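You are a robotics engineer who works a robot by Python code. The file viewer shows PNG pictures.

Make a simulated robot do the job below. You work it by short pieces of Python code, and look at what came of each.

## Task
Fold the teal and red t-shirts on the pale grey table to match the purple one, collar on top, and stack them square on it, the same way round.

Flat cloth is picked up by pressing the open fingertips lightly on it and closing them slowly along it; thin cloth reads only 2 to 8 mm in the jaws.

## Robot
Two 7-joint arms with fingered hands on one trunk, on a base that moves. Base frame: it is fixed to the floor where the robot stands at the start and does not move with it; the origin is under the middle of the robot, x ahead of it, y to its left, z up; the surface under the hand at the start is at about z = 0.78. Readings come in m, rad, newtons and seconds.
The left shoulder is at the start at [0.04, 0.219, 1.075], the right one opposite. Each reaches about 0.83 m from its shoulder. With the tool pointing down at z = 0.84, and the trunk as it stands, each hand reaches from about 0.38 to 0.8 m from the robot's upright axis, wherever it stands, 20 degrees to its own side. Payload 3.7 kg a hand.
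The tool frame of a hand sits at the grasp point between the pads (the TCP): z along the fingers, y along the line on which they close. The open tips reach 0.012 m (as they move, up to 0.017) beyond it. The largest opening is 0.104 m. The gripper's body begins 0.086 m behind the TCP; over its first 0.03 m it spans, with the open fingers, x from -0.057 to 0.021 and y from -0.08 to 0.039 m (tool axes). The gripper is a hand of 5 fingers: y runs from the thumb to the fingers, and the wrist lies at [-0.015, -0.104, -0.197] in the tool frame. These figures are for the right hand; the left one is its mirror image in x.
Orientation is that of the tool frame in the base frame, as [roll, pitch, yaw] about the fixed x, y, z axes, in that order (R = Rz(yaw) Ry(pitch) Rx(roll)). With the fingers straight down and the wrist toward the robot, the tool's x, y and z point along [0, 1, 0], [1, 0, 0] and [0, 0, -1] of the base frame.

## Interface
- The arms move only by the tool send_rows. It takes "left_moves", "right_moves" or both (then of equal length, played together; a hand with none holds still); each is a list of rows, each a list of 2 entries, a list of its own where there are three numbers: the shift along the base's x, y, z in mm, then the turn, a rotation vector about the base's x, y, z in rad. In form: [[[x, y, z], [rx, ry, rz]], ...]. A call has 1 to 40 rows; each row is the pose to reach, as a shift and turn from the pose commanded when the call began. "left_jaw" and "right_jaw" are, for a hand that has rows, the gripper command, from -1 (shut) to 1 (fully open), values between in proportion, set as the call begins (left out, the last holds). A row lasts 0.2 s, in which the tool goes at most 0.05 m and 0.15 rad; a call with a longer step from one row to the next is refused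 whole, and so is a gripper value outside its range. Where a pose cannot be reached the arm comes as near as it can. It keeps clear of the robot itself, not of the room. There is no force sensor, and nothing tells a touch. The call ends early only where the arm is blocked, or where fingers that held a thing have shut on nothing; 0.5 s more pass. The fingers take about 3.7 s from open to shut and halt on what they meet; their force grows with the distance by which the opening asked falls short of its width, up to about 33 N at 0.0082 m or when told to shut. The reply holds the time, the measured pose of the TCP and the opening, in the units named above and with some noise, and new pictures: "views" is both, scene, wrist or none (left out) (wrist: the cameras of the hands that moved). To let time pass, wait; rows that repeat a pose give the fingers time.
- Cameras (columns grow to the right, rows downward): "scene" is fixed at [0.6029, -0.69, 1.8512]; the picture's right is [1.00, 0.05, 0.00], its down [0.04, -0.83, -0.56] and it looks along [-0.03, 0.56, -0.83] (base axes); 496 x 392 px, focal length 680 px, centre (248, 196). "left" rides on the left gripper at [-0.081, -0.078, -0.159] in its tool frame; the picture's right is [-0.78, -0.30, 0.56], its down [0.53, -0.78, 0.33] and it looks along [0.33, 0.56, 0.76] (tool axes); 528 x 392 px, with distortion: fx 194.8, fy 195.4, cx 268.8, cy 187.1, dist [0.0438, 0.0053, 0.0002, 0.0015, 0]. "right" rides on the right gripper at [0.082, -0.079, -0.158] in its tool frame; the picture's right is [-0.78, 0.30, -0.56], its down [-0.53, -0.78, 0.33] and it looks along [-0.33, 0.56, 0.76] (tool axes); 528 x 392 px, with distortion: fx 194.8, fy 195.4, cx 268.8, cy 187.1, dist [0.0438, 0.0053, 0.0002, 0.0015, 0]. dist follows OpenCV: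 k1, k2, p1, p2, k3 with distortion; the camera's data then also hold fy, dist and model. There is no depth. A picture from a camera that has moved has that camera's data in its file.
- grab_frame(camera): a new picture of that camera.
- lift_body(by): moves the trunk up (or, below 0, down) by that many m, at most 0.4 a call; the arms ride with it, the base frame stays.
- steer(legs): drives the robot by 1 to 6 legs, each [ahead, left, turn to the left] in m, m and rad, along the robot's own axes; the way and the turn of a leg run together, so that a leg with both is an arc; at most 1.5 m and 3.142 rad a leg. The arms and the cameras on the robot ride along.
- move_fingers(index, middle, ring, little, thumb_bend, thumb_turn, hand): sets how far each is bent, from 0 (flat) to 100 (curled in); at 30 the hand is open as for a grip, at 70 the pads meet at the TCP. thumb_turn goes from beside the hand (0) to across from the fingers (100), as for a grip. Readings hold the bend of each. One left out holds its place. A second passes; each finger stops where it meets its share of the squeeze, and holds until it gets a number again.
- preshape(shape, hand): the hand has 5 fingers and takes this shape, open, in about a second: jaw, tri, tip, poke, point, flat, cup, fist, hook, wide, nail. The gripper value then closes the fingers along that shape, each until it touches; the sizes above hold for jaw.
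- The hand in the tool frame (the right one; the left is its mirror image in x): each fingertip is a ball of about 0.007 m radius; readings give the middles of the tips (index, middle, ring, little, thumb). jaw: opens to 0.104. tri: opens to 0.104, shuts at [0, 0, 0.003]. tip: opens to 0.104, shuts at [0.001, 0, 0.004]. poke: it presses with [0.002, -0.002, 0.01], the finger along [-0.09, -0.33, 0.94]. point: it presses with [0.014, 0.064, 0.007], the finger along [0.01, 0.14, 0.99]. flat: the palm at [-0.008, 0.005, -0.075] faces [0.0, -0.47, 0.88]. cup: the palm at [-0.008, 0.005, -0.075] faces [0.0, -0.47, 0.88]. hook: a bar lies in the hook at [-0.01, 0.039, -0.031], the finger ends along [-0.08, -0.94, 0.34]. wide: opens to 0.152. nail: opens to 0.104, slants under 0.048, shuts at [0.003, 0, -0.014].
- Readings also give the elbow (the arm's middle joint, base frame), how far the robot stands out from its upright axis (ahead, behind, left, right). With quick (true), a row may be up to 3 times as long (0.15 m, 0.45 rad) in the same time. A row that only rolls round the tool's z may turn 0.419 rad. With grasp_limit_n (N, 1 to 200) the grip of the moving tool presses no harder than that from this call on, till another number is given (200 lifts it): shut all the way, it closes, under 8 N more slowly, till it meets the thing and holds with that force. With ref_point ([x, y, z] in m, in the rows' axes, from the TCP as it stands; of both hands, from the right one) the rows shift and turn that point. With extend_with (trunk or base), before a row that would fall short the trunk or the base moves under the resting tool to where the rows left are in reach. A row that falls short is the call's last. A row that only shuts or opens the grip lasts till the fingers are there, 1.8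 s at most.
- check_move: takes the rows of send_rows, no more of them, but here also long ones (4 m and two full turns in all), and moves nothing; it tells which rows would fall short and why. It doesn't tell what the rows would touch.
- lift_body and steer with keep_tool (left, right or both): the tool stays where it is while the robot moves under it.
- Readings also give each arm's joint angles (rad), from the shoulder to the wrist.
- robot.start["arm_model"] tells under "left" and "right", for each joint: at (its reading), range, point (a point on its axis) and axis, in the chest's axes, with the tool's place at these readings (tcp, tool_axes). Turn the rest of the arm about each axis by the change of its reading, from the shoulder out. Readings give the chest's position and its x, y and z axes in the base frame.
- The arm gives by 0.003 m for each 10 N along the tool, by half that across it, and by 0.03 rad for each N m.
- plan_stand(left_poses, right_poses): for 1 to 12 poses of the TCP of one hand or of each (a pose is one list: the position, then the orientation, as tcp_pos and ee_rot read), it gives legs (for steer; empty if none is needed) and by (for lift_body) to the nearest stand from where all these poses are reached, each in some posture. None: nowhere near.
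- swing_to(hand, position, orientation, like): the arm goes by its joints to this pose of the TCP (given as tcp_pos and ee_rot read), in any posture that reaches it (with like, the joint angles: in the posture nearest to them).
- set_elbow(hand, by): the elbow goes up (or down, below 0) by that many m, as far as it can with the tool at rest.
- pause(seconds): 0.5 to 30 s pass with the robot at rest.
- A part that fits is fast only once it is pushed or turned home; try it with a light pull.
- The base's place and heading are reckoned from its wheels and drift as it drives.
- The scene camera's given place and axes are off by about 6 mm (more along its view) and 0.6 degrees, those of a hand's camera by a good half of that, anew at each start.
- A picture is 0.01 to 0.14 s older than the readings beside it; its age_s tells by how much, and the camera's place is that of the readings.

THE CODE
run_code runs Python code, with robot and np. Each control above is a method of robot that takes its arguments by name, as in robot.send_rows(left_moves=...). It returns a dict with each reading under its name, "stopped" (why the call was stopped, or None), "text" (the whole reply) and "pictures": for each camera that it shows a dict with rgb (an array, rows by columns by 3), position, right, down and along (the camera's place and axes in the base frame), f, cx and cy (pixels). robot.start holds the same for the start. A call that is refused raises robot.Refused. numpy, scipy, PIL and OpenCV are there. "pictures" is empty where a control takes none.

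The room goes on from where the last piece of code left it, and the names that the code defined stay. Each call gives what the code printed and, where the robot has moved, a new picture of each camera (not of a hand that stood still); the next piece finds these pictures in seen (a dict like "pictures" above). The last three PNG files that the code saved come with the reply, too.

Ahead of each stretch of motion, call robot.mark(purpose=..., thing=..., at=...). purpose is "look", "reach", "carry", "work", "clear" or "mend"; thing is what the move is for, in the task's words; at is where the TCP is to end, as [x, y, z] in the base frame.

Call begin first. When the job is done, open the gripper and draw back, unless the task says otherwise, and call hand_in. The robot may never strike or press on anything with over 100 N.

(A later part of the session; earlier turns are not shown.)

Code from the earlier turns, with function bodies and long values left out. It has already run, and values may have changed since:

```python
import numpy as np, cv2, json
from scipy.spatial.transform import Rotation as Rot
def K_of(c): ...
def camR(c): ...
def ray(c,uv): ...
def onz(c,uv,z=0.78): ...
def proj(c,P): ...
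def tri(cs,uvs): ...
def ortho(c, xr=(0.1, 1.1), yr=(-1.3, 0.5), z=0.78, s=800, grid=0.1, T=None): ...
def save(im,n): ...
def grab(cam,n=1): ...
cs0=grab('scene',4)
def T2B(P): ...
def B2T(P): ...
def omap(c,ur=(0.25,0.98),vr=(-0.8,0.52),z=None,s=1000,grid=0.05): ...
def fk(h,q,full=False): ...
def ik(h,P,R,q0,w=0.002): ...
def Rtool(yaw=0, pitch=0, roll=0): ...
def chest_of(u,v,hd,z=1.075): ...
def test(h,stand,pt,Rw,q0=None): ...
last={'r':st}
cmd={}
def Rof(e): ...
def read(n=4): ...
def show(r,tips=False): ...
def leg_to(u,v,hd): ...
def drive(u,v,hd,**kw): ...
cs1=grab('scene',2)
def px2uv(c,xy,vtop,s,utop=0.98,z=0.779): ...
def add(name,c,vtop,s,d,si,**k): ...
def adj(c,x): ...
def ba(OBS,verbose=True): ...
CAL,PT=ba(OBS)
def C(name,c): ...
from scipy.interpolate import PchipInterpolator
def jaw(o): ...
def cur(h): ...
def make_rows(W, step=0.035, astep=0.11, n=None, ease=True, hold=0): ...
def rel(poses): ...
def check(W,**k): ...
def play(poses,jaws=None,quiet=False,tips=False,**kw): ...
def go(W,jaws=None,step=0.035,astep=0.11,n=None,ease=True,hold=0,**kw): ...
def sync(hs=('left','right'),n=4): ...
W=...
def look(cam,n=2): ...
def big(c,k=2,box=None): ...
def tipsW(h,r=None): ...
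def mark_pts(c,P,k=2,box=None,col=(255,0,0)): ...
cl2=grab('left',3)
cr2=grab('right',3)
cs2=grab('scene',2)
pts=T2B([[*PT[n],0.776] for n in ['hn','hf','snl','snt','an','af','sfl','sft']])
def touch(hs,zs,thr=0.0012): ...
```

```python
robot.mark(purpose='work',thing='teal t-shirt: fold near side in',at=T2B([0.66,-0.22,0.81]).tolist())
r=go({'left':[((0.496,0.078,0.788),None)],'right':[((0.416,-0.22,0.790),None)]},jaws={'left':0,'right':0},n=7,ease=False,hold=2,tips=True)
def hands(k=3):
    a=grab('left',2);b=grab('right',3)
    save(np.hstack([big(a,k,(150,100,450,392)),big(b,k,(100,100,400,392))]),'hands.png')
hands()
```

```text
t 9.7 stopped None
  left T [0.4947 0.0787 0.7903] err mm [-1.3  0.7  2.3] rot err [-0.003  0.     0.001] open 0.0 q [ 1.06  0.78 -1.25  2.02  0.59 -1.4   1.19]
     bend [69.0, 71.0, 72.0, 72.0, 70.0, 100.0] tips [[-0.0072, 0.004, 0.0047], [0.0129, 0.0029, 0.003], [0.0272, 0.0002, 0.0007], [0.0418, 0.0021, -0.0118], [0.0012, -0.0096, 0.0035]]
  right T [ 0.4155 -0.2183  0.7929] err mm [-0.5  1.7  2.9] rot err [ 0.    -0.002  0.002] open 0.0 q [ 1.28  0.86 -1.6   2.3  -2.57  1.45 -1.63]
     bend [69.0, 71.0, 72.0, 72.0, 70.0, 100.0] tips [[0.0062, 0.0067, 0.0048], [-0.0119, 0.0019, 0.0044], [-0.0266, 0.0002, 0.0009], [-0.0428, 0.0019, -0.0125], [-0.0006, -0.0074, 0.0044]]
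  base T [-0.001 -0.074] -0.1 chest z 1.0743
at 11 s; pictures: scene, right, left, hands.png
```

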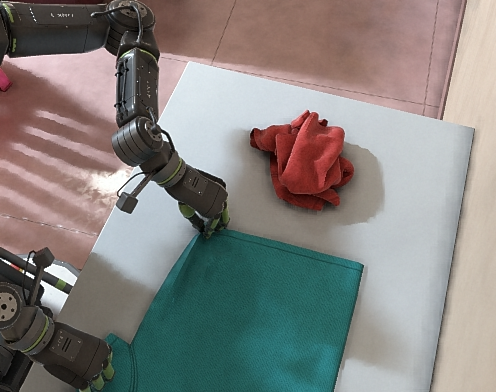

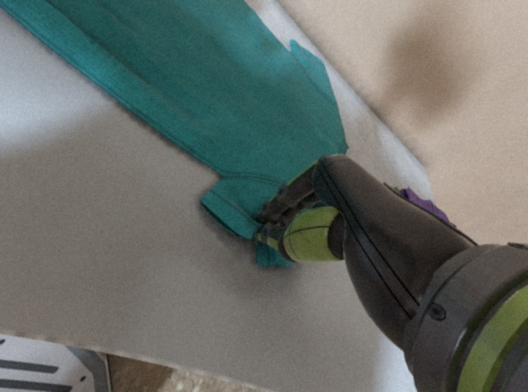

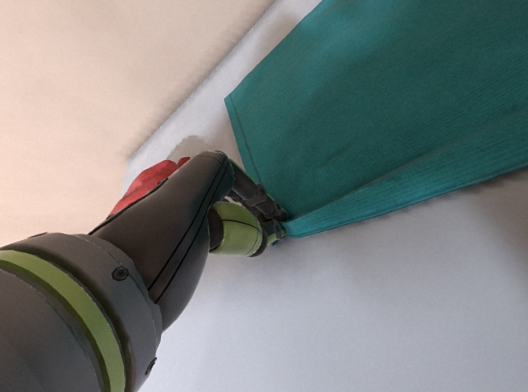

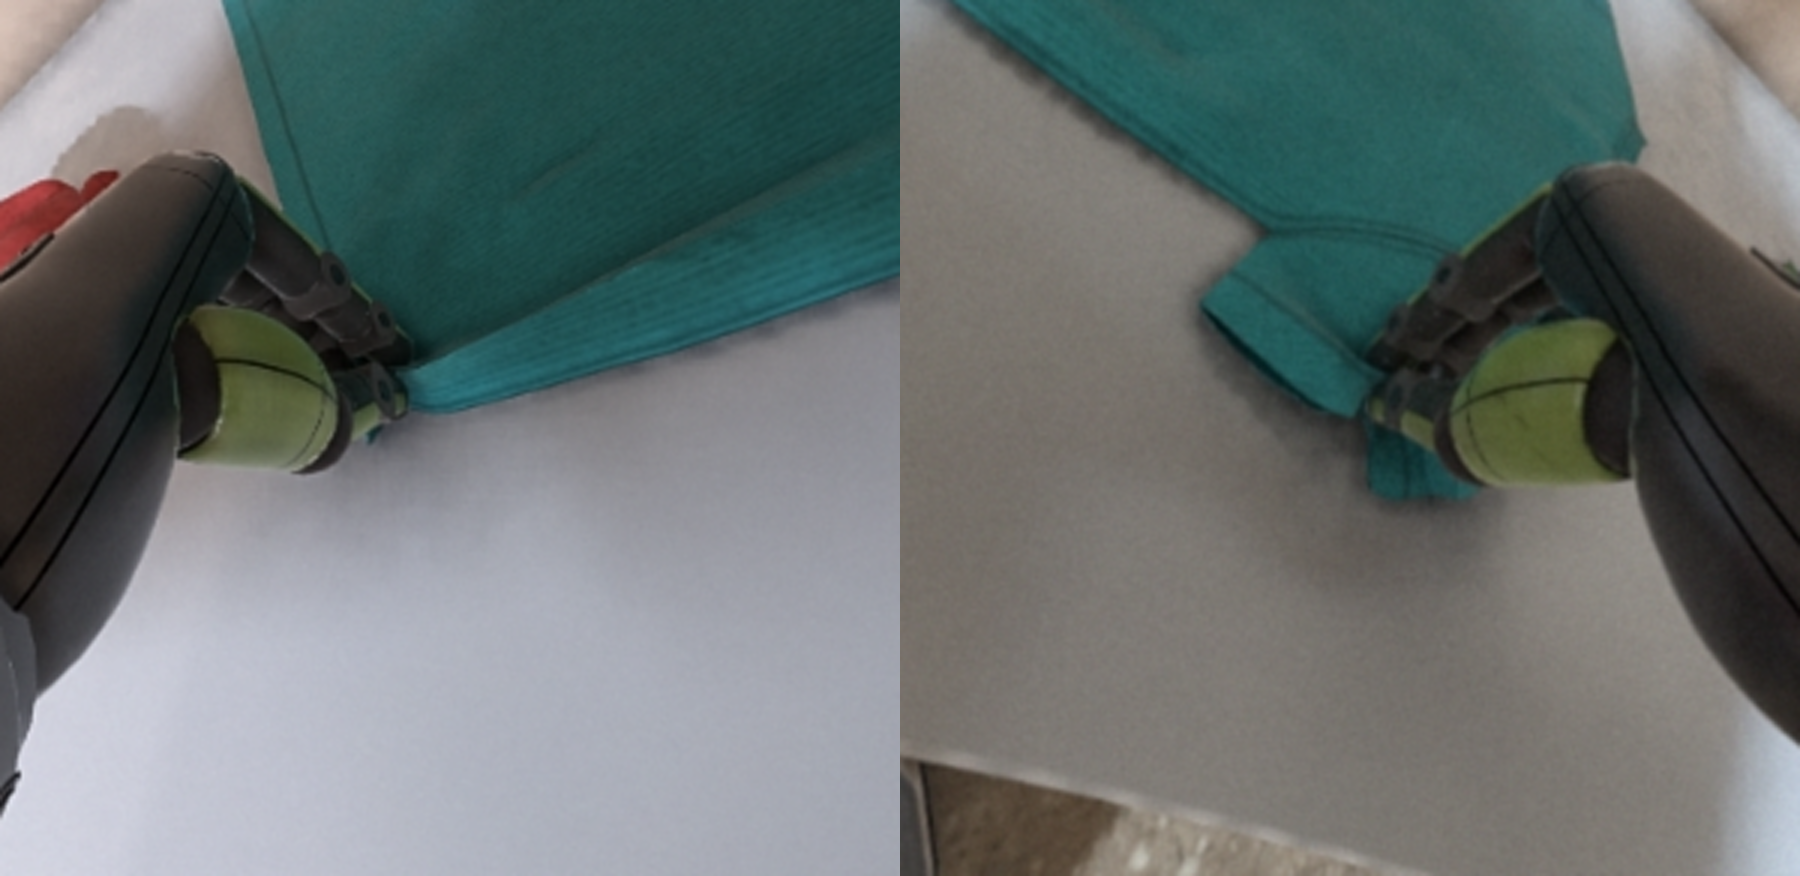

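```python
r=go({'left':[((0.500,0.078,0.803),None),((0.520,0.078,0.822),None)],'right':[((0.422,-0.22,0.825),None),((0.470,-0.22,0.875),None)]},step=0.025,tips=True)
hands()
cs=look('scene'); save(omap(cs,vr=(-0.32,0.2),z=0.782,s=1400),'a.png')
```

```text
t 13.3 stopped None
  left T [0.5188 0.0781 0.8237] err mm [-1.2  0.1  1.7] rot err [-0.003  0.     0.001] open 0.0 q [ 1.13  0.74 -1.21  1.95  0.68 -1.43  1.12]
     bend [69.0, 70.0, 72.0, 72.0, 70.0, 100.0] tips [[-0.007, 0.0032, 0.0043], [0.0112, 0.0058, 0.0043], [0.0262, -0.0011, 0.0014], [0.0418, 0.0021, -0.0118], [0.0019, -0.0067, 0.0028]]
  right T [ 0.4692 -0.219   0.8759] err mm [-0.8  1.   0.9] rot err [-0.004 -0.002  0.   ] open 0.0 q [ 1.46  0.83 -1.46  2.16 -2.28  1.47 -1.8 ]
     bend [68.0, 71.0, 72.0, 72.0, 70.0, 100.0] tips [[0.0071, 0.0059, 0.0048], [-0.0099, 0.0032, 0.0048], [-0.0266, 0.0002, 0.0009], [-0.0428, 0.0019, -0.0125], [0.0008, -0.0051, 0.0031]]
  base T [-0.001 -0.074] -0.1 chest z 1.0743
at 13 s; pictures: scene, right, left, hands.png, a.png
```

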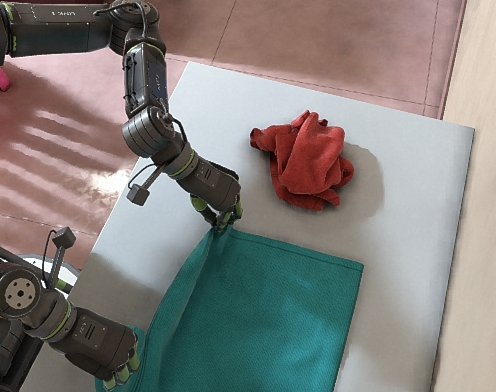

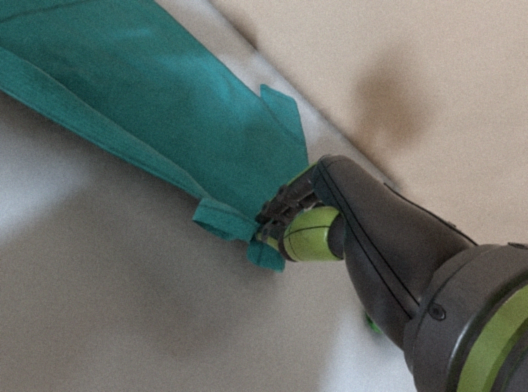

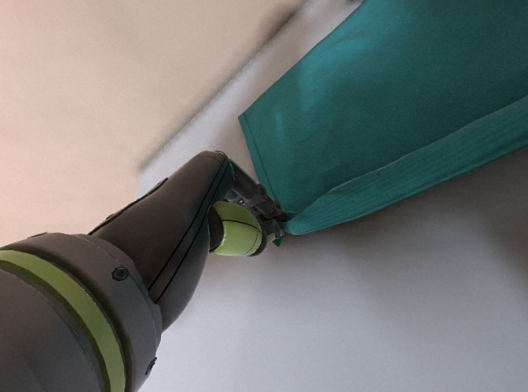

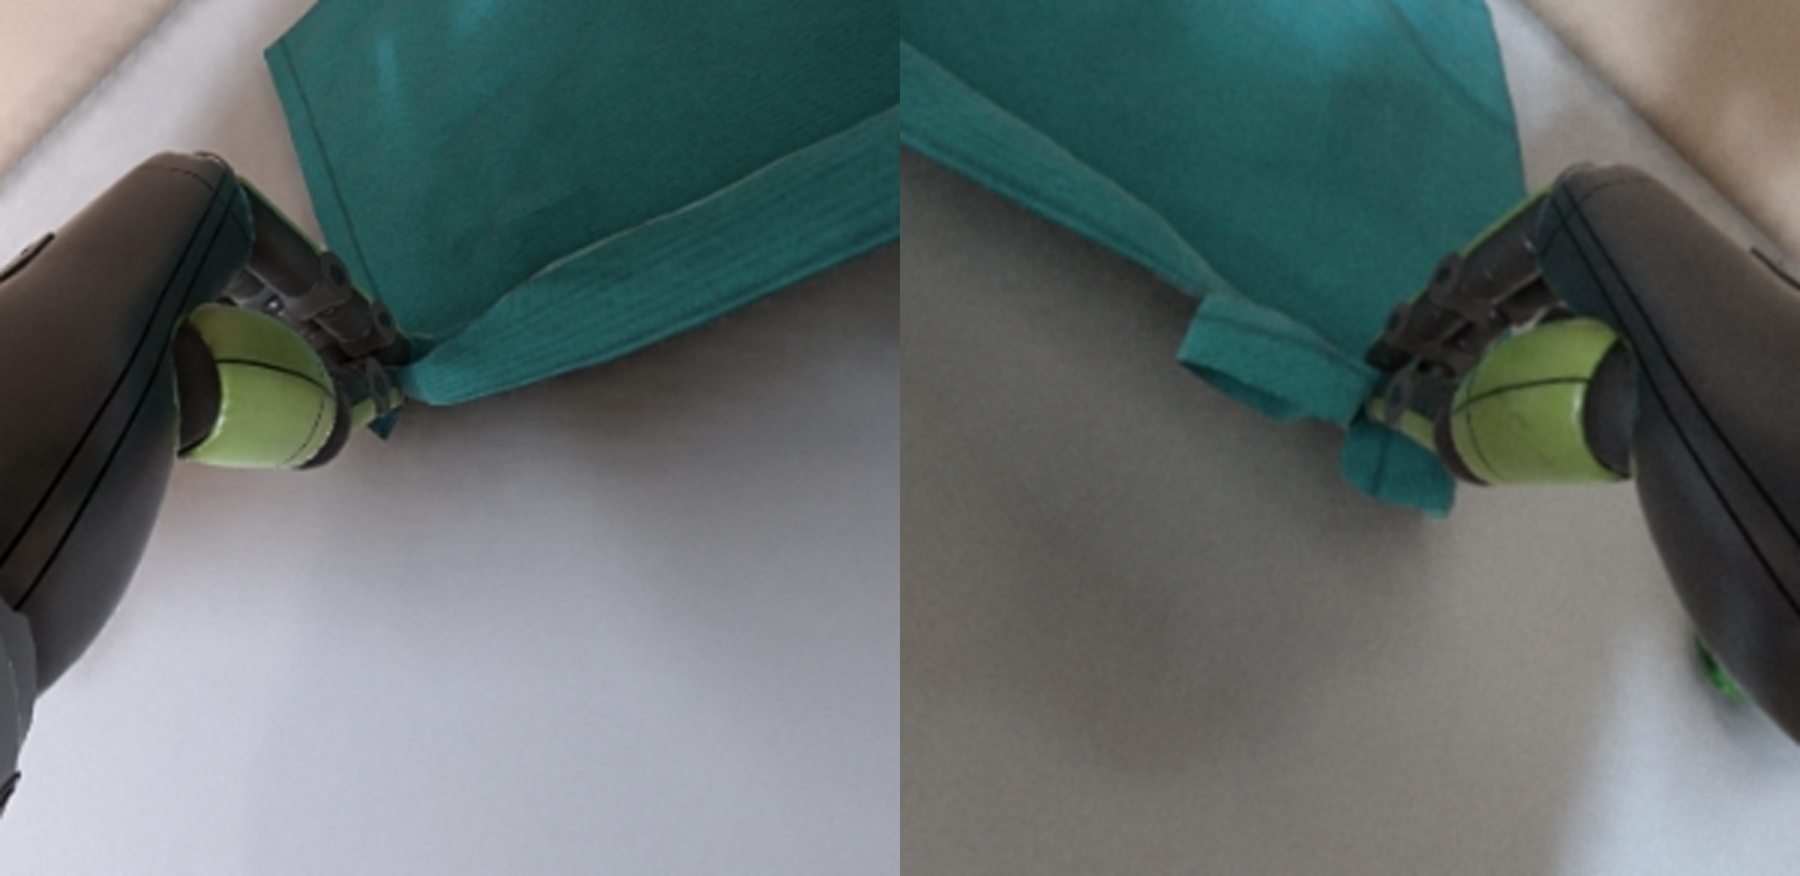

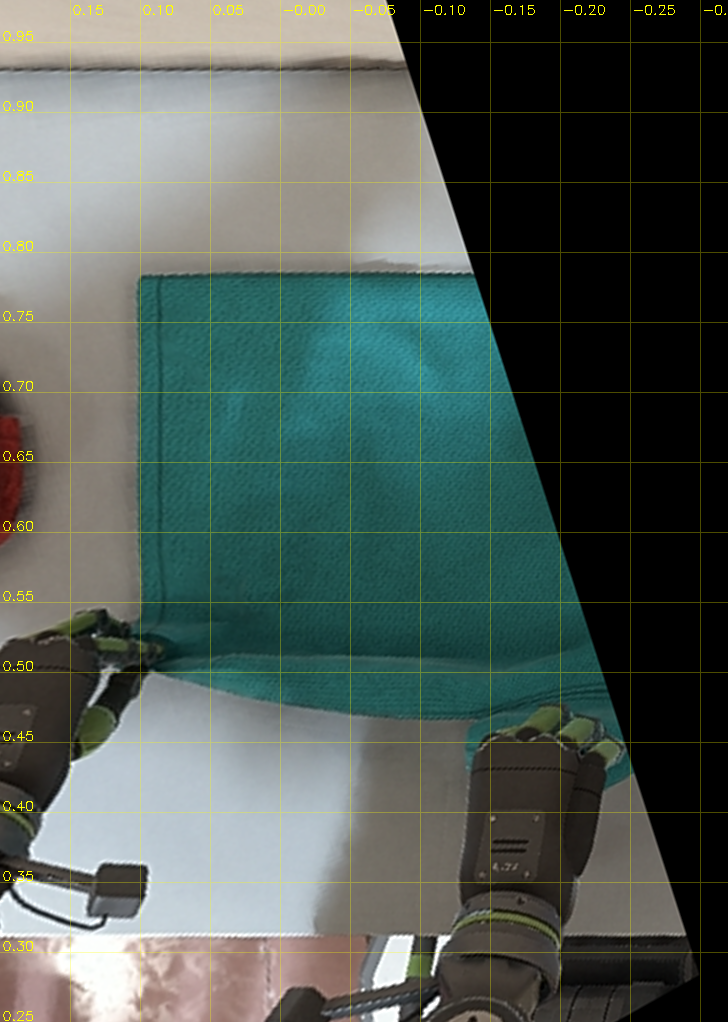

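```python
W={'left':[((0.530,0.080,0.826),Rtool(0,-10)),((0.546,0.081,0.820),Rtool(0,-25)),((0.556,0.081,0.810),Rtool(0,-35))],
   'right':[((0.530,-0.222,0.892),Rtool(0,-10)),((0.595,-0.222,0.865),Rtool(0,-25)),((0.630,-0.222,0.815),Rtool(0,-35))]}
c=check(W,step=0.025)
r=go(W,step=0.025,tips=True)
hands()
cs=look('scene'); save(omap(cs,vr=(-0.32,0.2),z=0.785,s=1400),'a.png')
```

```text
10 rows: right hand would fall short: row 10 (row 10: the arm is stretched; short by 0.009 m and 0.017 rad; no clear posture reaches the last pose from here; it does with the base 0.1 m ahead and 0.0 to the left; it does with the tool turned by [-0.07, -0.244, 0.0] rad about the base axes; with extend_with the robot looks for a place from which the rows are in reach)
left fingertips at the last pose, as now bent (base frame): [[0.555, -0.071, 0.806], [0.561, -0.053, 0.804], [0.563, -0.038, 0.811], [0.576, -0.026, 0.82], [0.551, -0.061, 0.812]]
right fingertips at the last pose, as now bent (base frame): [[0.554, -0.37, 0.809], [0.547, -0.386, 0.81], [0.543, -0.402, 0.815], [0.547, -0.42, 0.825], [0.545, -0.374, 0.817]]
t 16.1 stopped None
  left T [0.5546 0.083  0.8112] err mm [-1.4  2.   1.2] rot err [ 0.    -0.     0.002] open 0.0 q [ 1.3   0.39 -1.17  1.08  1.19 -1.67  0.61]
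     bend [69.0, 69.0, 72.0, 72.0, 70.0, 100.0] tips [[-0.0061, 0.0037, 0.0045], [0.0117, 0.0065, 0.0061], [0.0262, -0.0011, 0.0014], [0.0418, 0.0021, -0.0118], [0.0022, -0.0057, 0.0028]]
  right T [ 0.6271 -0.22    0.8241] err mm [-2.9  2.   9.1] rot err [ 0.    -0.024  0.   ] open 0.0 q [ 1.51 -0.01 -1.38  0.18 -1.78  1.48 -2.96]
     bend [68.0, 71.0, 72.0, 72.0, 70.0, 100.0] tips [[0.0071, 0.0059, 0.0048], [-0.0099, 0.0032, 0.0048], [-0.0266, 0.0002, 0.0009], [-0.0428, 0.0019, -0.0125], [0.0011, -0.0041, 0.0028]]
  base T [-0.001 -0.074] -0.0 chest z 1.0755
at 17 s; pictures: scene, right, left, hands.png, a.png
```

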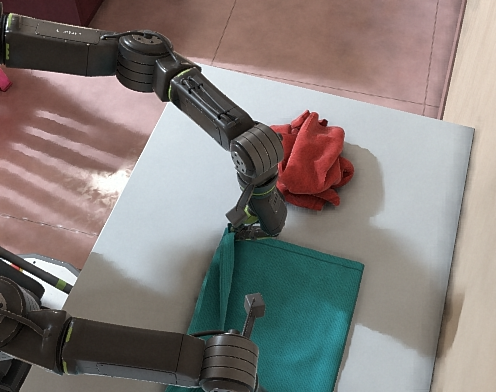

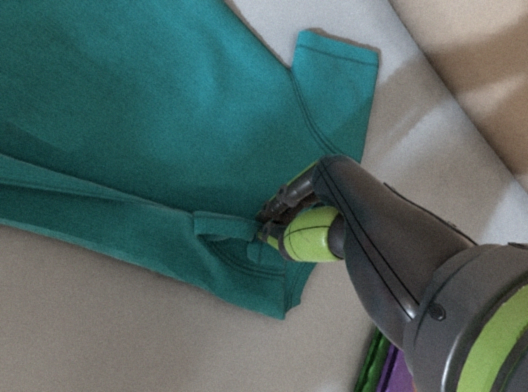

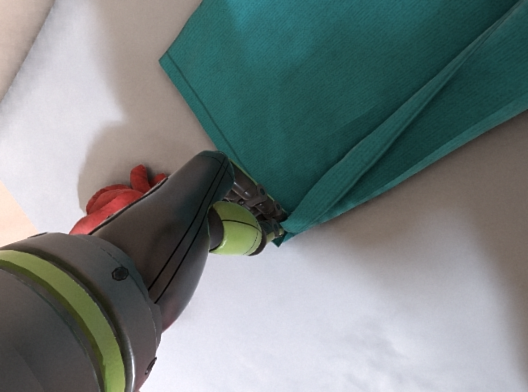

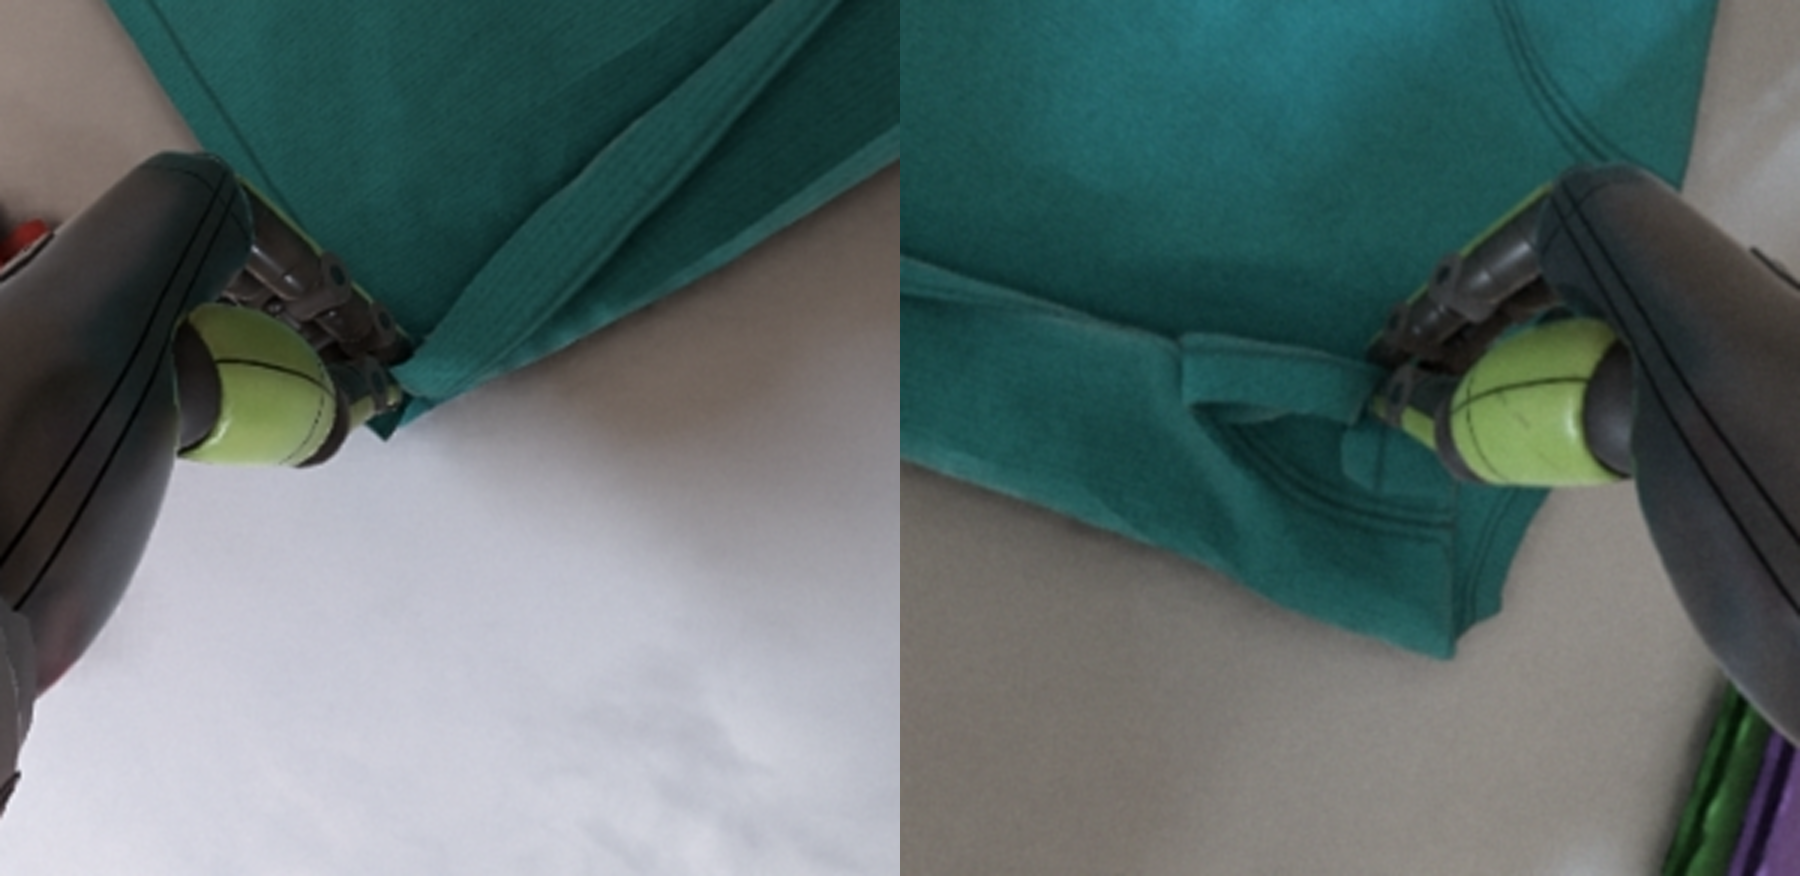

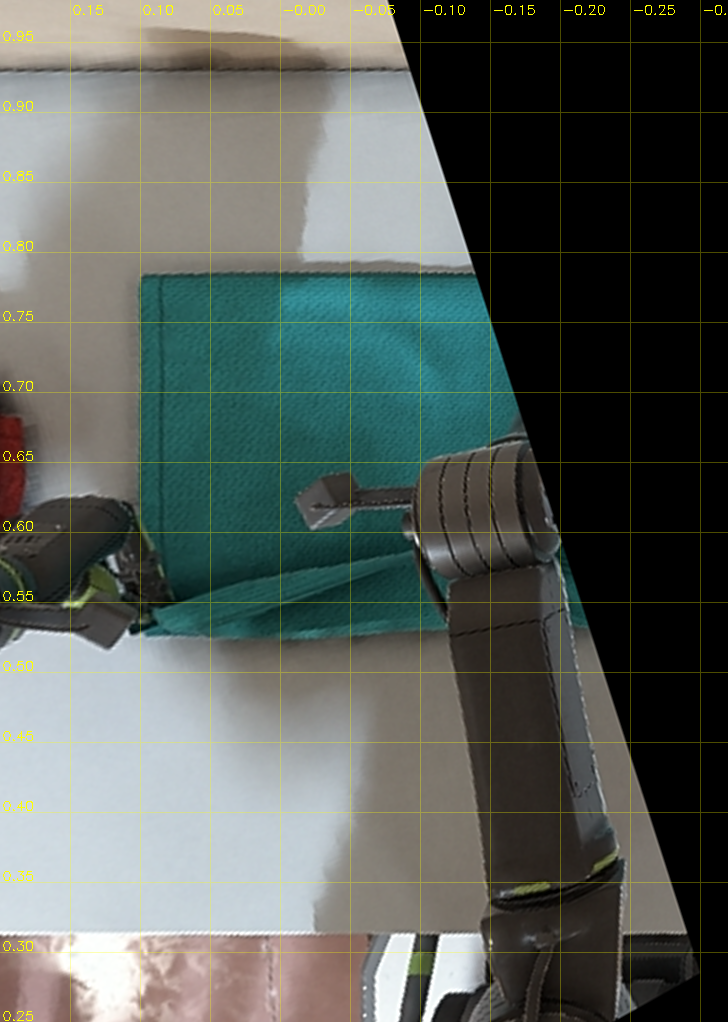

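```python
save(omap(look('right'),ur=(0.4,0.95),vr=(-0.5,0.1),z=0.785,s=1400),'before.png')
sync(('right',))
robot.mark(purpose='clear',thing='teal t-shirt: near flap',at=T2B([0.67,-0.22,0.90]).tolist())
r=go({'left':[((0.562,0.081,0.816),None)],'right':[((0.627,-0.22,0.828),None)]},jaws={'left':0.036,'right':0.036},n=6,ease=False)
hands()
r=go({'left':[((0.590,0.081,0.835),Rtool(0,-25)),((0.62,0.08,0.90),Rtool(0,-10))],'right':[((0.650,-0.22,0.85),Rtool(0,-25)),((0.67,-0.22,0.92),Rtool(0,-10))]},step=0.025)
cs=look('scene'); save(np.hstack([omap(cs,ur=(0.4,0.95),vr=(-0.3,0.2),z=0.785,s=1400),omap(look('right',4),ur=(0.4,0.95),vr=(-0.5,0.1),z=0.785,s=1400)]),'a.png')
```

```text
t 18.4 stopped None
  left T [0.5609 0.0815 0.8172] err mm [-1.1  0.5  1.2] rot err [ 0.    -0.002  0.003] open 0.0376 q [ 1.32  0.37 -1.17  1.03  1.19 -1.67  0.59]
  right T [ 0.6262 -0.2204  0.8273] err mm [-0.8 -0.4 -0.7] rot err [-0.    -0.002 -0.002] open 0.0353 q [ 1.51  0.04 -1.38  0.27 -1.78  1.5  -2.91]
  base T [-0.001 -0.074] -0.1 chest z 1.0756
t 20.1 stopped None
  left T [0.6192 0.0804 0.9015] err mm [-0.8  0.4  1.5] rot err [-0.     0.002  0.   ] open 0.0376 q [ 1.42  0.47 -1.16  1.28  1.02 -1.5   0.72]
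  right T [ 0.6683 -0.221   0.9192] err mm [-1.7 -1.  -0.8] rot err [-0.002  0.002  0.002] open 0.0353 q [ 1.63  0.34 -1.47  0.92 -1.86  1.31 -2.54]
  base T [-0.001 -0.074] -0.1 chest z 1.0744
at 20 s; pictures: scene, right, left, before.png, hands.png, a.png
```

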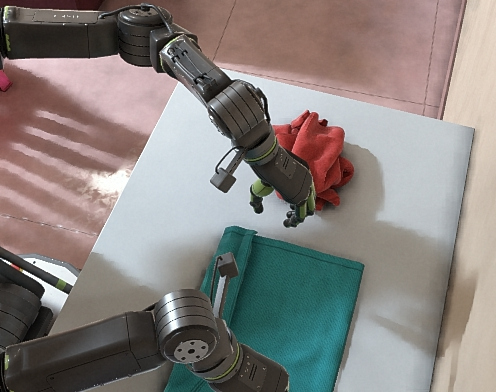

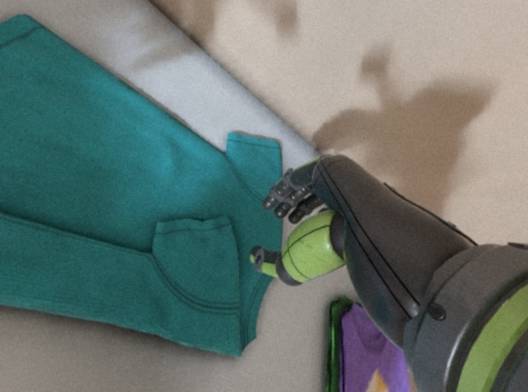

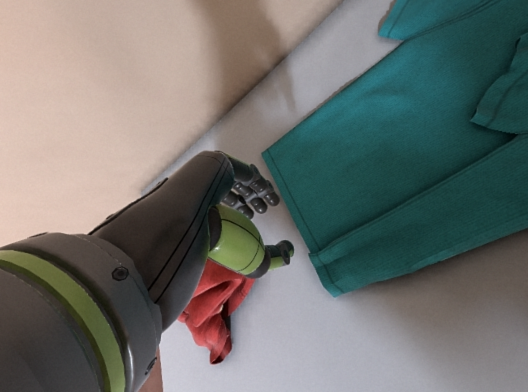

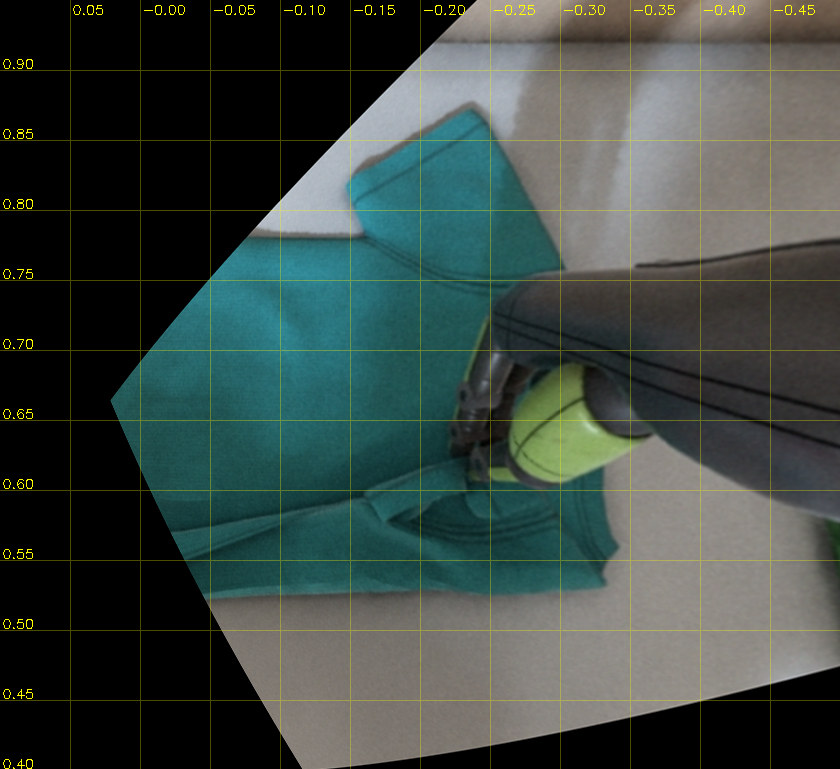

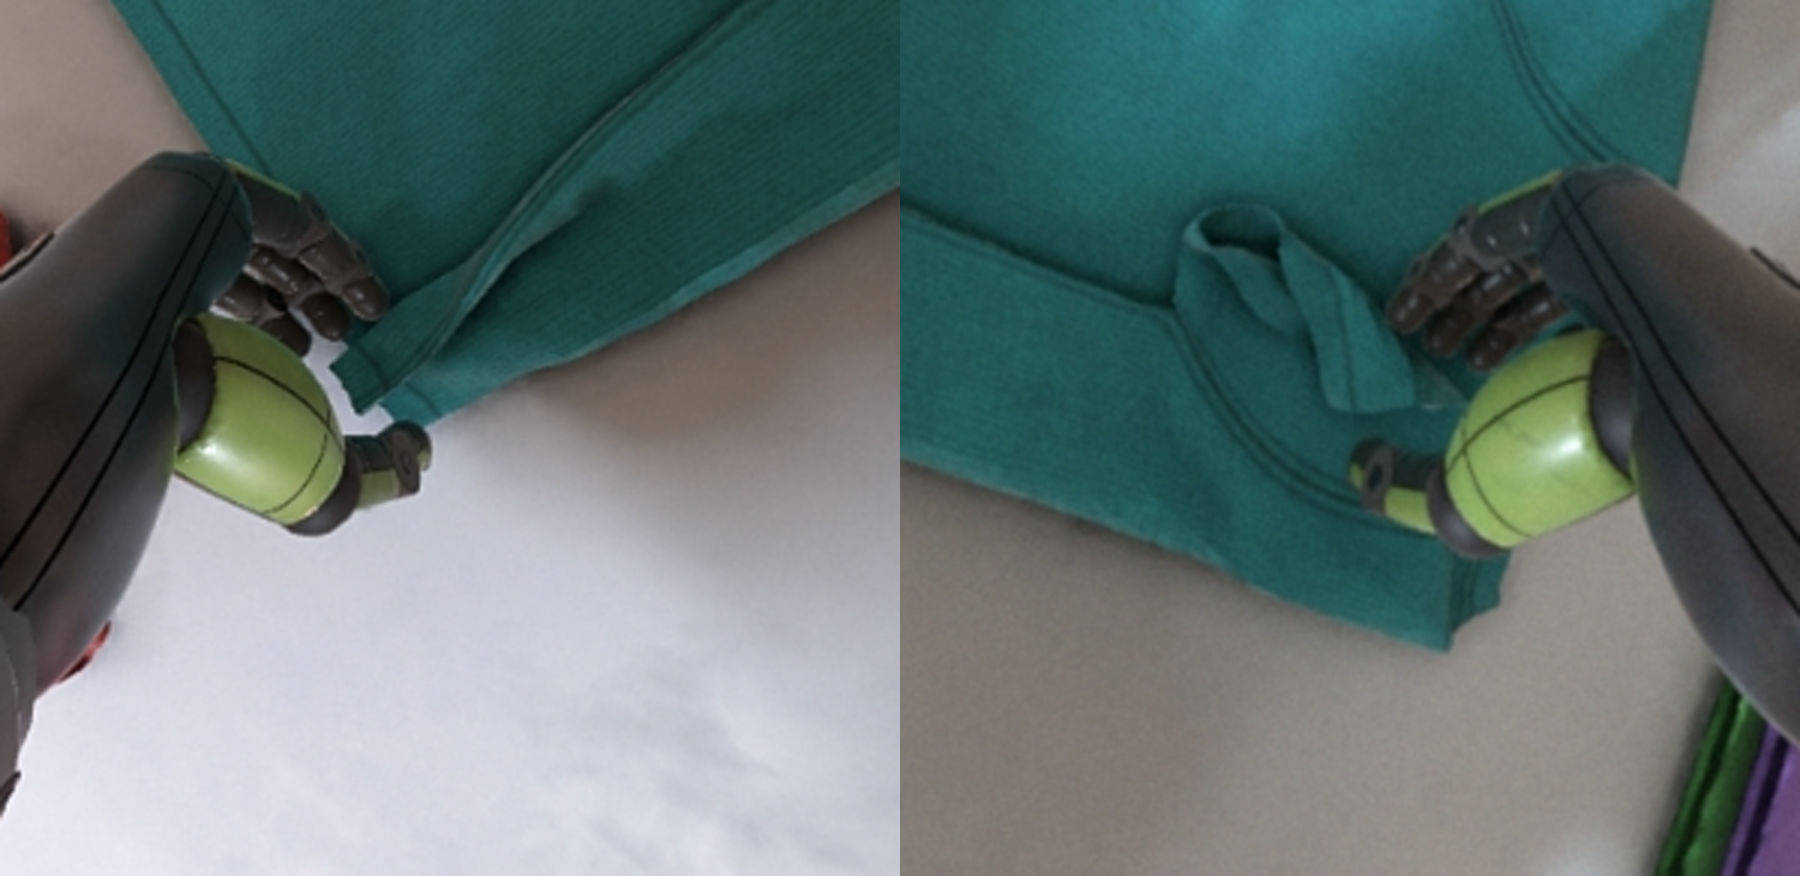

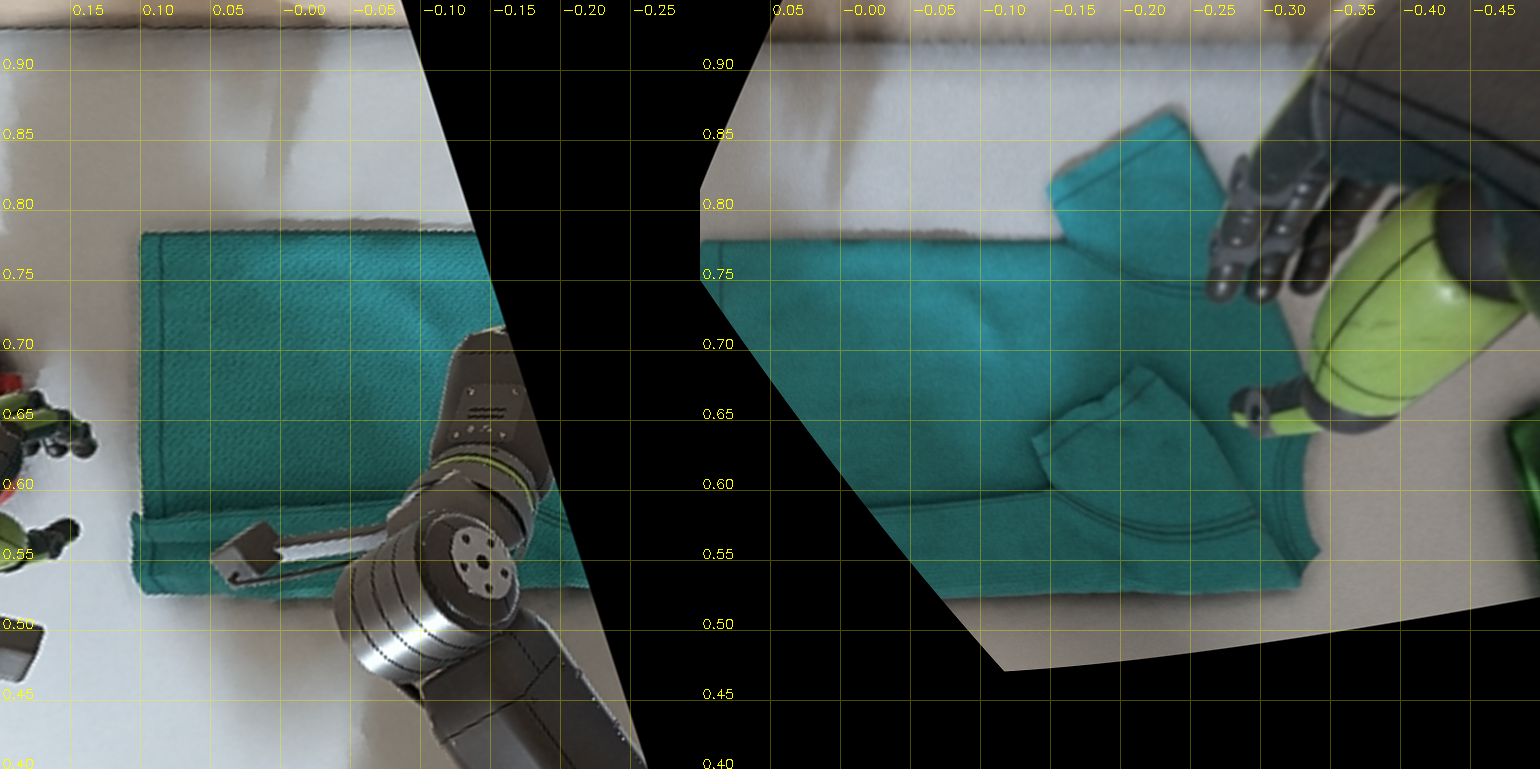

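```python
cs=grab('scene',3)
save(np.hstack([big(cs0,5,(0,210,110,392)),big(cs1,5,(0,210,110,392)),big(cs,5,(0,210,110,392))]),'a.png')
for pt in [(0.14,-0.07,0.775),(0.19,-0.07,0.775),(0.19,0.03,0.775),(0.19,-0.17,0.775)]: print(pt,proj(C('scene',cs),T2B(pt)))
print(robot.plan_stand(left_poses=[[*T2B([0.76,0.078,0.79]),*Rot.from_matrix(Rtool(0,2)).as_euler('xyz')]],right_poses=[[*T2B([0.835,-0.22,0.79]),*Rot.from_matrix(Rtool(0,2)).as_euler('xyz')]])['text'])
for stand in [(0.09,-0.07,0,1.075),(0.11,-0.07,0,1.075),(0.11,-0.05,0,1.075),(0.10,-0.07,0,1.02)]:
    print(stand)
    for h,pt,R in [('left',(0.76,0.078,0.79),Rtool(0,2)),('left',(0.68,0.078,0.81),Rtool(0,30)),('right',(0.835,-0.22,0.79),Rtool(0,2)),('right',(0.835,-0.22,0.79),Rtool(-25,2)),('right',(0.60,-0.22,0.81),Rtool(0,30))]:
        q,e,el=test(h,stand,pt,R,np.array(last['r'][h+'_joint angles'])); print('  ',h,pt,round(e,4),q,el)
```

```text
(0.14, -0.07, 0.775) [[ -6.827 249.056]]
(0.19, -0.07, 0.775) [[ 17.983 256.506]]
(0.19, 0.03, 0.775) [[ 43.974 211.889]]
(0.19, -0.17, 0.775) [[-10.401 305.232]]
legs: [[0.225, 0.0, 0.0]]
by: 0.0
(0.09, -0.07, 0, 1.075)
   left (0.76, 0.078, 0.79) 0.0 [ 1.224  0.423 -1.247  1.163  0.748 -1.09   0.791] [0.41  0.263 0.981]
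   left (0.68, 0.078, 0.81) 0.0001 [ 0.905  0.7   -1.21   1.867 -0.025 -1.128  1.307] [0.333 0.34  0.924]
   right (0.835, -0.22, 0.79) 0.0001 [ 1.402  0.113 -1.507  0.42  -1.949  0.799 -2.708] [ 0.441 -0.304  1.024]
   right (0.835, -0.22, 0.79) 0.0029 [ 1.419 -0.097 -1.635  0.142 -2.063  0.912 -2.248] [ 0.438 -0.237  1.028]
   right (0.6, -0.22, 0.81) 0.0272 [ 1.949  0.397 -2.516  2.133 -2.812  1.301 -0.803] [ 0.41  -0.4    1.171]
(0.11, -0.07, 0, 1.075)
   left (0.76, 0.078, 0.79) 0.0 [ 1.2    0.475 -1.244  1.287  0.722 -1.134  0.849] [0.421 0.279 0.976]
   left (0.68, 0.078, 0.81) 0.0001 [ 0.889  0.731 -1.225  1.944 -0.045 -1.173  1.332] [0.346 0.348 0.924]
   right (0.835, -0.22, 0.79) 0.0 [ 1.399  0.253 -1.54   0.716 -2.056  0.851 -2.506] [ 0.456 -0.348  1.024]
   right (0.835, -0.22, 0.79) 0.0 [ 1.428  0.109 -1.633  0.584 -2.198  1.046 -2.008] [ 0.462 -0.303  1.03 ]
   right (0.6, -0.22, 0.81) 0.0283 [ 1.948  0.393 -2.516  2.2   -2.812  1.372 -0.779] [ 0.43  -0.398  1.171]
(0.11, -0.05, 0, 1.075)
   left (0.76, 0.078, 0.79) 0.0 [ 1.207  0.431 -1.255  1.271  0.704 -1.149  0.877] [0.427 0.285 0.976]
   left (0.68, 0.078, 0.81) 0.0001 [ 0.912  0.677 -1.256  1.929 -0.056 -1.216  1.346] [0.357 0.354 0.922]
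   right (0.835, -0.22, 0.79) 0.0 [ 1.396  0.294 -1.531  0.732 -2.041  0.843 -2.538] [ 0.453 -0.341  1.024]
   right (0.835, -0.22, 0.79) 0.0 [ 1.427  0.163 -1.623  0.627 -2.203  1.04  -2.019] [ 0.461 -0.3    1.03 ]
   right (0.6, -0.22, 0.81) 0.0342 [ 1.962  0.468 -2.516  2.208 -2.812  1.333 -0.838] [ 0.421 -0.401  1.172]
(0.1, -0.07, 0, 1.02)
   left (0.76, 0.078, 0.79) 0.0 [ 1.297  0.463 -1.217  1.269  0.796 -1.212  0.795] [0.421 0.275 0.948]
   left (0.68, 0.078, 0.81) 0.0001 [ 1.001  0.733 -1.182  1.978  0.102 -1.237  1.249] [0.351 0.349 0.893]
   right (0.835, -0.22, 0.79) 0.0 [ 1.486  0.231 -1.51   0.671 -1.993  0.929 -2.583] [ 0.45  -0.341  0.996]
   right (0.835, -0.22, 0.79) 0.0 [ 1.516  0.082 -1.613  0.525 -2.132  1.1   -2.1  ] [ 0.455 -0.294  1.003]
   right (0.6, -0.22, 0.81) 0.0141 [ 2.1    0.479 -2.516  2.259 -2.812  1.277 -0.836] [ 0.394 -0.424  1.152]
at 20 s; pictures: scene, a.png
```

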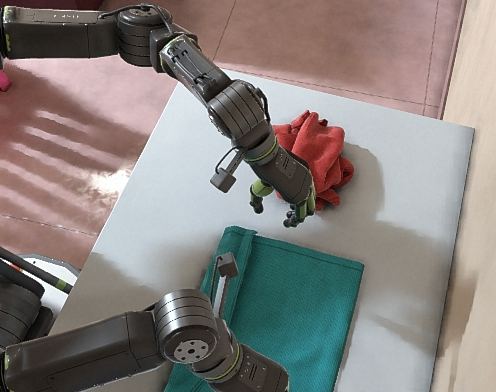

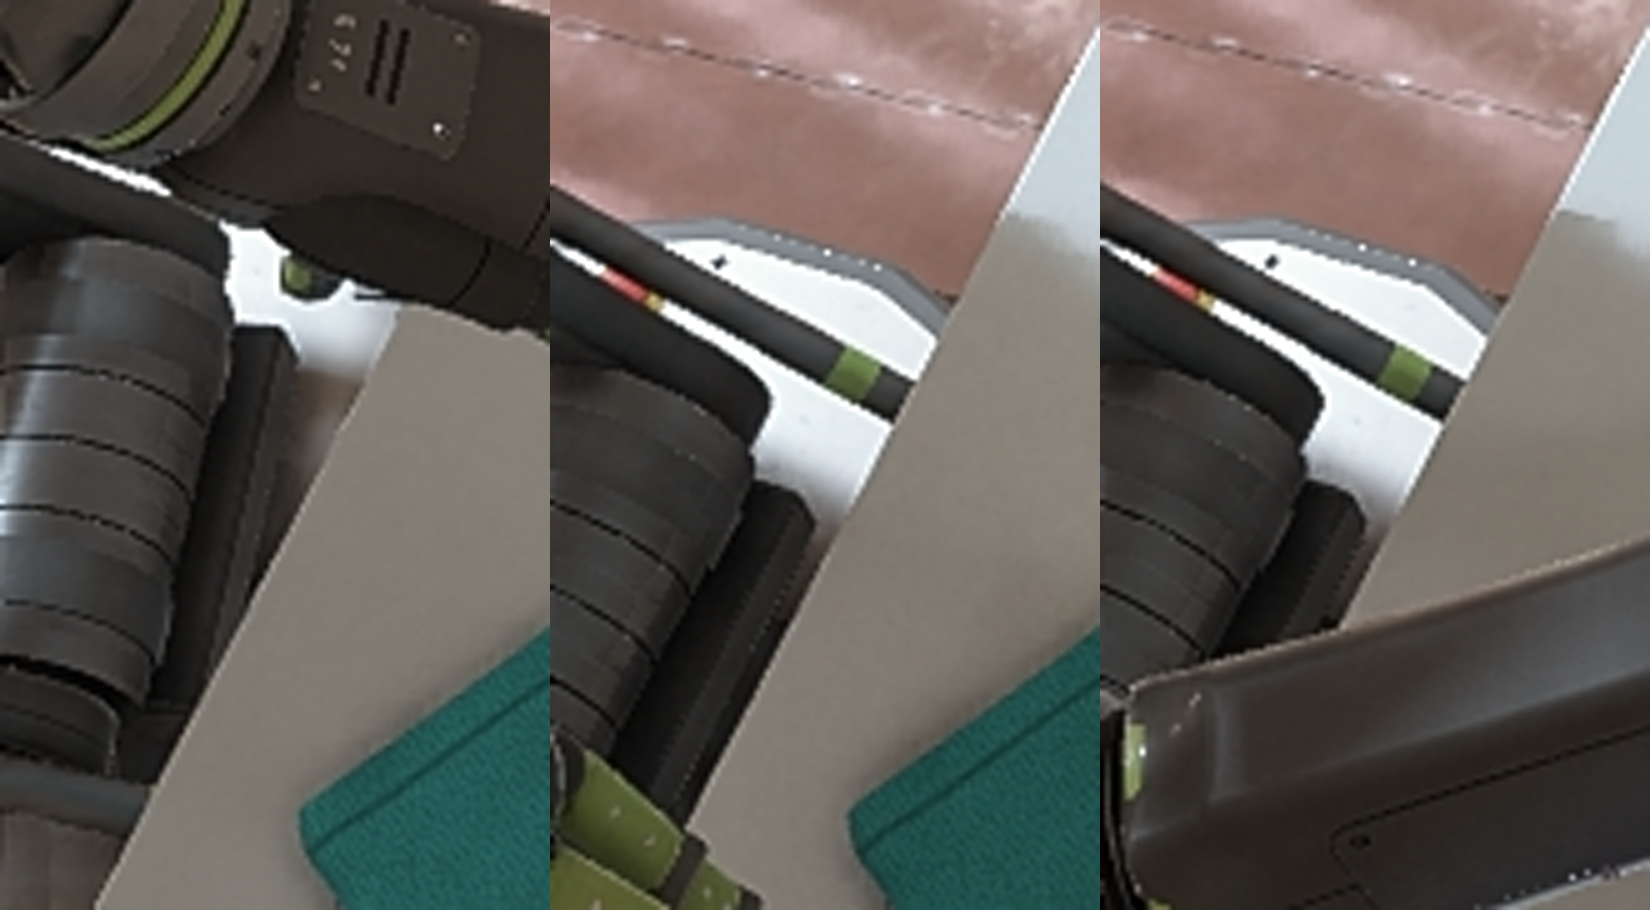

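```python
def chest():
    r=last['r']; return np.array(r['chest position']),Rot.from_euler('z',r['robot x, y, heading'][2]).as_matrix()
def ikw(h,pt,Rw,q0=None,w=0.002):
    c,Rc=chest(); return ik(h,Rc.T@(T2B(pt)-c),Rc.T@Rw,np.array(last['r'][h+'_joint angles']) if q0 is None else np.array(q0),w)
q0=np.array(last['r']['right_joint angles']); print(q0)
for pt in [(0.66,-0.22,0.95),(0.62,-0.22,0.95)]:
    q1,e=ikw('right',pt,Rtool(15,0),[1.45,0.5,-1.2,1.3,1.0,-1.4,0.7]); print(q1,e)
    c,Rc=chest()
    for f in np.linspace(0,1,9):
        P,R=fk('right',q0+f*(q1-q0)); print('  ',B2T(Rc@P+c),B2T(Rc@(P+R@[0.082,-0.079,-0.158])+c))
```

```text
[ 1.632  0.339 -1.466  0.922 -1.864  1.309 -2.543]
[ 1.484  0.465 -1.148  1.179  1.1   -1.294  0.393] 1.6259529125390172e-05
   [ 0.667 -0.22   0.924] [ 0.616 -0.138  1.093]
   [ 0.676 -0.105  0.975] [ 0.635 -0.141  1.162]
   [ 0.691 -0.049  1.076] [ 0.659 -0.192  1.204]
   [ 0.722 -0.068  1.173] [ 0.679 -0.257  1.189]
   [ 0.763 -0.139  1.215] [ 0.678 -0.291  1.128]
   [ 0.794 -0.217  1.183] [ 0.651 -0.275  1.066]
   [ 0.792 -0.259  1.099] [ 0.608 -0.227  1.044]
   [ 0.745 -0.255  1.008] [ 0.574 -0.182  1.067]
   [ 0.66 -0.22  0.95] [ 0.562 -0.161  1.108]
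[ 1.458  0.567 -1.149  1.415  1.093 -1.347  0.518] 6.8287564916752695e-06
   [ 0.667 -0.22   0.924] [ 0.616 -0.138  1.093]
   [ 0.672 -0.103  0.974] [ 0.631 -0.14   1.161]
   [ 0.68  -0.046  1.076] [ 0.651 -0.192  1.202]
   [ 0.705 -0.064  1.173] [ 0.669 -0.255  1.184]
   [ 0.742 -0.133  1.214] [ 0.664 -0.285  1.122]
   [ 0.771 -0.206  1.181] [ 0.629 -0.266  1.062]
   [ 0.765 -0.246  1.098] [ 0.58  -0.219  1.044]
   [ 0.712 -0.245  1.009] [ 0.539 -0.179  1.07 ]
   [ 0.62 -0.22  0.95] [ 0.522 -0.161  1.108]
at 20 s; pictures: none, as the robot has not moved
```

```python
def swing(h,pt,Rw,like):
    r=robot.swing_to(hand=h,position=T2B(pt).tolist(),orientation=Rot.from_matrix(Rw).as_euler('xyz').tolist(),like=[float(x) for x in like])
    last['r']=r; cmd[h]=(T2B(pt),Rw); show(r); return r
robot.mark(purpose='reach',thing='teal t-shirt: far hem corner and far sleeve',at=T2B([0.83,-0.22,0.79]).tolist())
try:
    r=swing('right',(0.63,-0.22,0.95),Rtool(15,0),q1)
except robot.Refused as e: print('refused',e)
```

```text
t 24.9 stopped None
  left T [0.6192 0.0807 0.9015] err mm [-0.8  0.7  1.5] rot err [-0.     0.003  0.   ] open 0.0376 q [ 1.42  0.47 -1.16  1.28  1.02 -1.5   0.71]
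  right T [ 0.6299 -0.2197  0.9497] err mm [-0.1  0.3 -0.3] rot err [-0.     0.001 -0.004] open 0.0353 q [ 1.44  0.53 -1.1   1.37  1.06 -1.37  0.48]
  base T [-0.001 -0.074] -0.1 chest z 1.0739
at 25 s; pictures: scene, right
```

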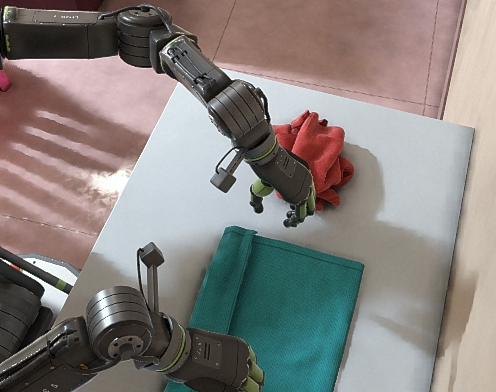

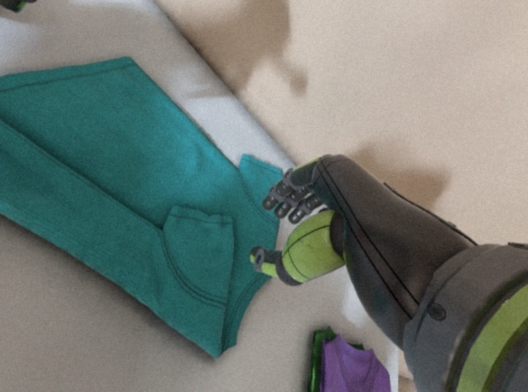

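```python
r=drive(0.11,-0.074,0)
W={'left':[((0.745,0.078,0.85),Rtool(0,0)),((0.757,0.078,0.802),Rtool(0,2))],'right':[((0.81,-0.22,0.87),Rtool(5,0)),((0.835,-0.22,0.802),Rtool(0,2))]}
c=check(W,step=0.03)
if 'every row' in c['text']:
    r=go(W,jaws={'left':0.031,'right':0.035},step=0.03)
    def hmap(z=0.783,half=0.11,s=3500):
        ims=[]
        for h in ['left','right']:
            c=look(h,3); p=B2T(last['r'][h+'_tcp_pos']); ur=(p[0]-half,p[0]+half); vr=(p[1]-half,p[1]+half)
            im=omap(c,ur,vr,z,s,0.02)
            for t in B2T(tipsW(h)): cv2.circle(im,(int((vr[1]-t[1])*s),int((ur[1]-t[0])*s)),int(0.007*s),(255,0,0),1)
            ims.append(im[:int(2*half*s)-2,:int(2*half*s)-2])
        save(np.hstack(ims),'hmap.png')
    hmap()
```

```text
t 26.8 stopped None
  left T [0.7316 0.0823 0.901 ] err mm [0. 0. 0.] rot err [0. 0. 0.] open 0.0376 q [ 1.42  0.47 -1.16  1.28  1.01 -1.5   0.71]
  right T [ 0.7432 -0.2185  0.9498] err mm [0. 0. 0.] rot err [0. 0. 0.] open 0.0353 q [ 1.44  0.53 -1.1   1.37  1.06 -1.37  0.48]
  base T [ 0.113 -0.072] -0.2 chest z 1.0741
8 rows: every row is in reach
left fingertips at the last pose, as now bent (base frame): [[0.774, -0.133, 0.799], [0.779, -0.116, 0.799], [0.783, -0.101, 0.803], [0.789, -0.086, 0.815], [0.726, -0.114, 0.798]]
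right fingertips at the last pose, as now bent (base frame): [[0.775, -0.429, 0.799], [0.771, -0.445, 0.799], [0.768, -0.461, 0.803], [0.764, -0.477, 0.815], [0.725, -0.422, 0.798]]
t 29.5 stopped None
  left T [0.7569 0.0786 0.8013] err mm [-0.1  0.6 -0.7] rot err [ 0.     0.    -0.002] open 0.0307 q [ 1.2   0.51 -1.21  1.35  0.72 -1.18  0.85]
  right T [ 0.8356 -0.22    0.8022] err mm [ 0.6 -0.   0.2] rot err [-0.     0.     0.003] open 0.0353 q [ 1.29  0.26 -1.16  0.79  0.8  -1.01  0.57]
  base T [ 0.113 -0.072] -0.2 chest z 1.0741
at 30 s; pictures: scene, right, left, hmap.png
```

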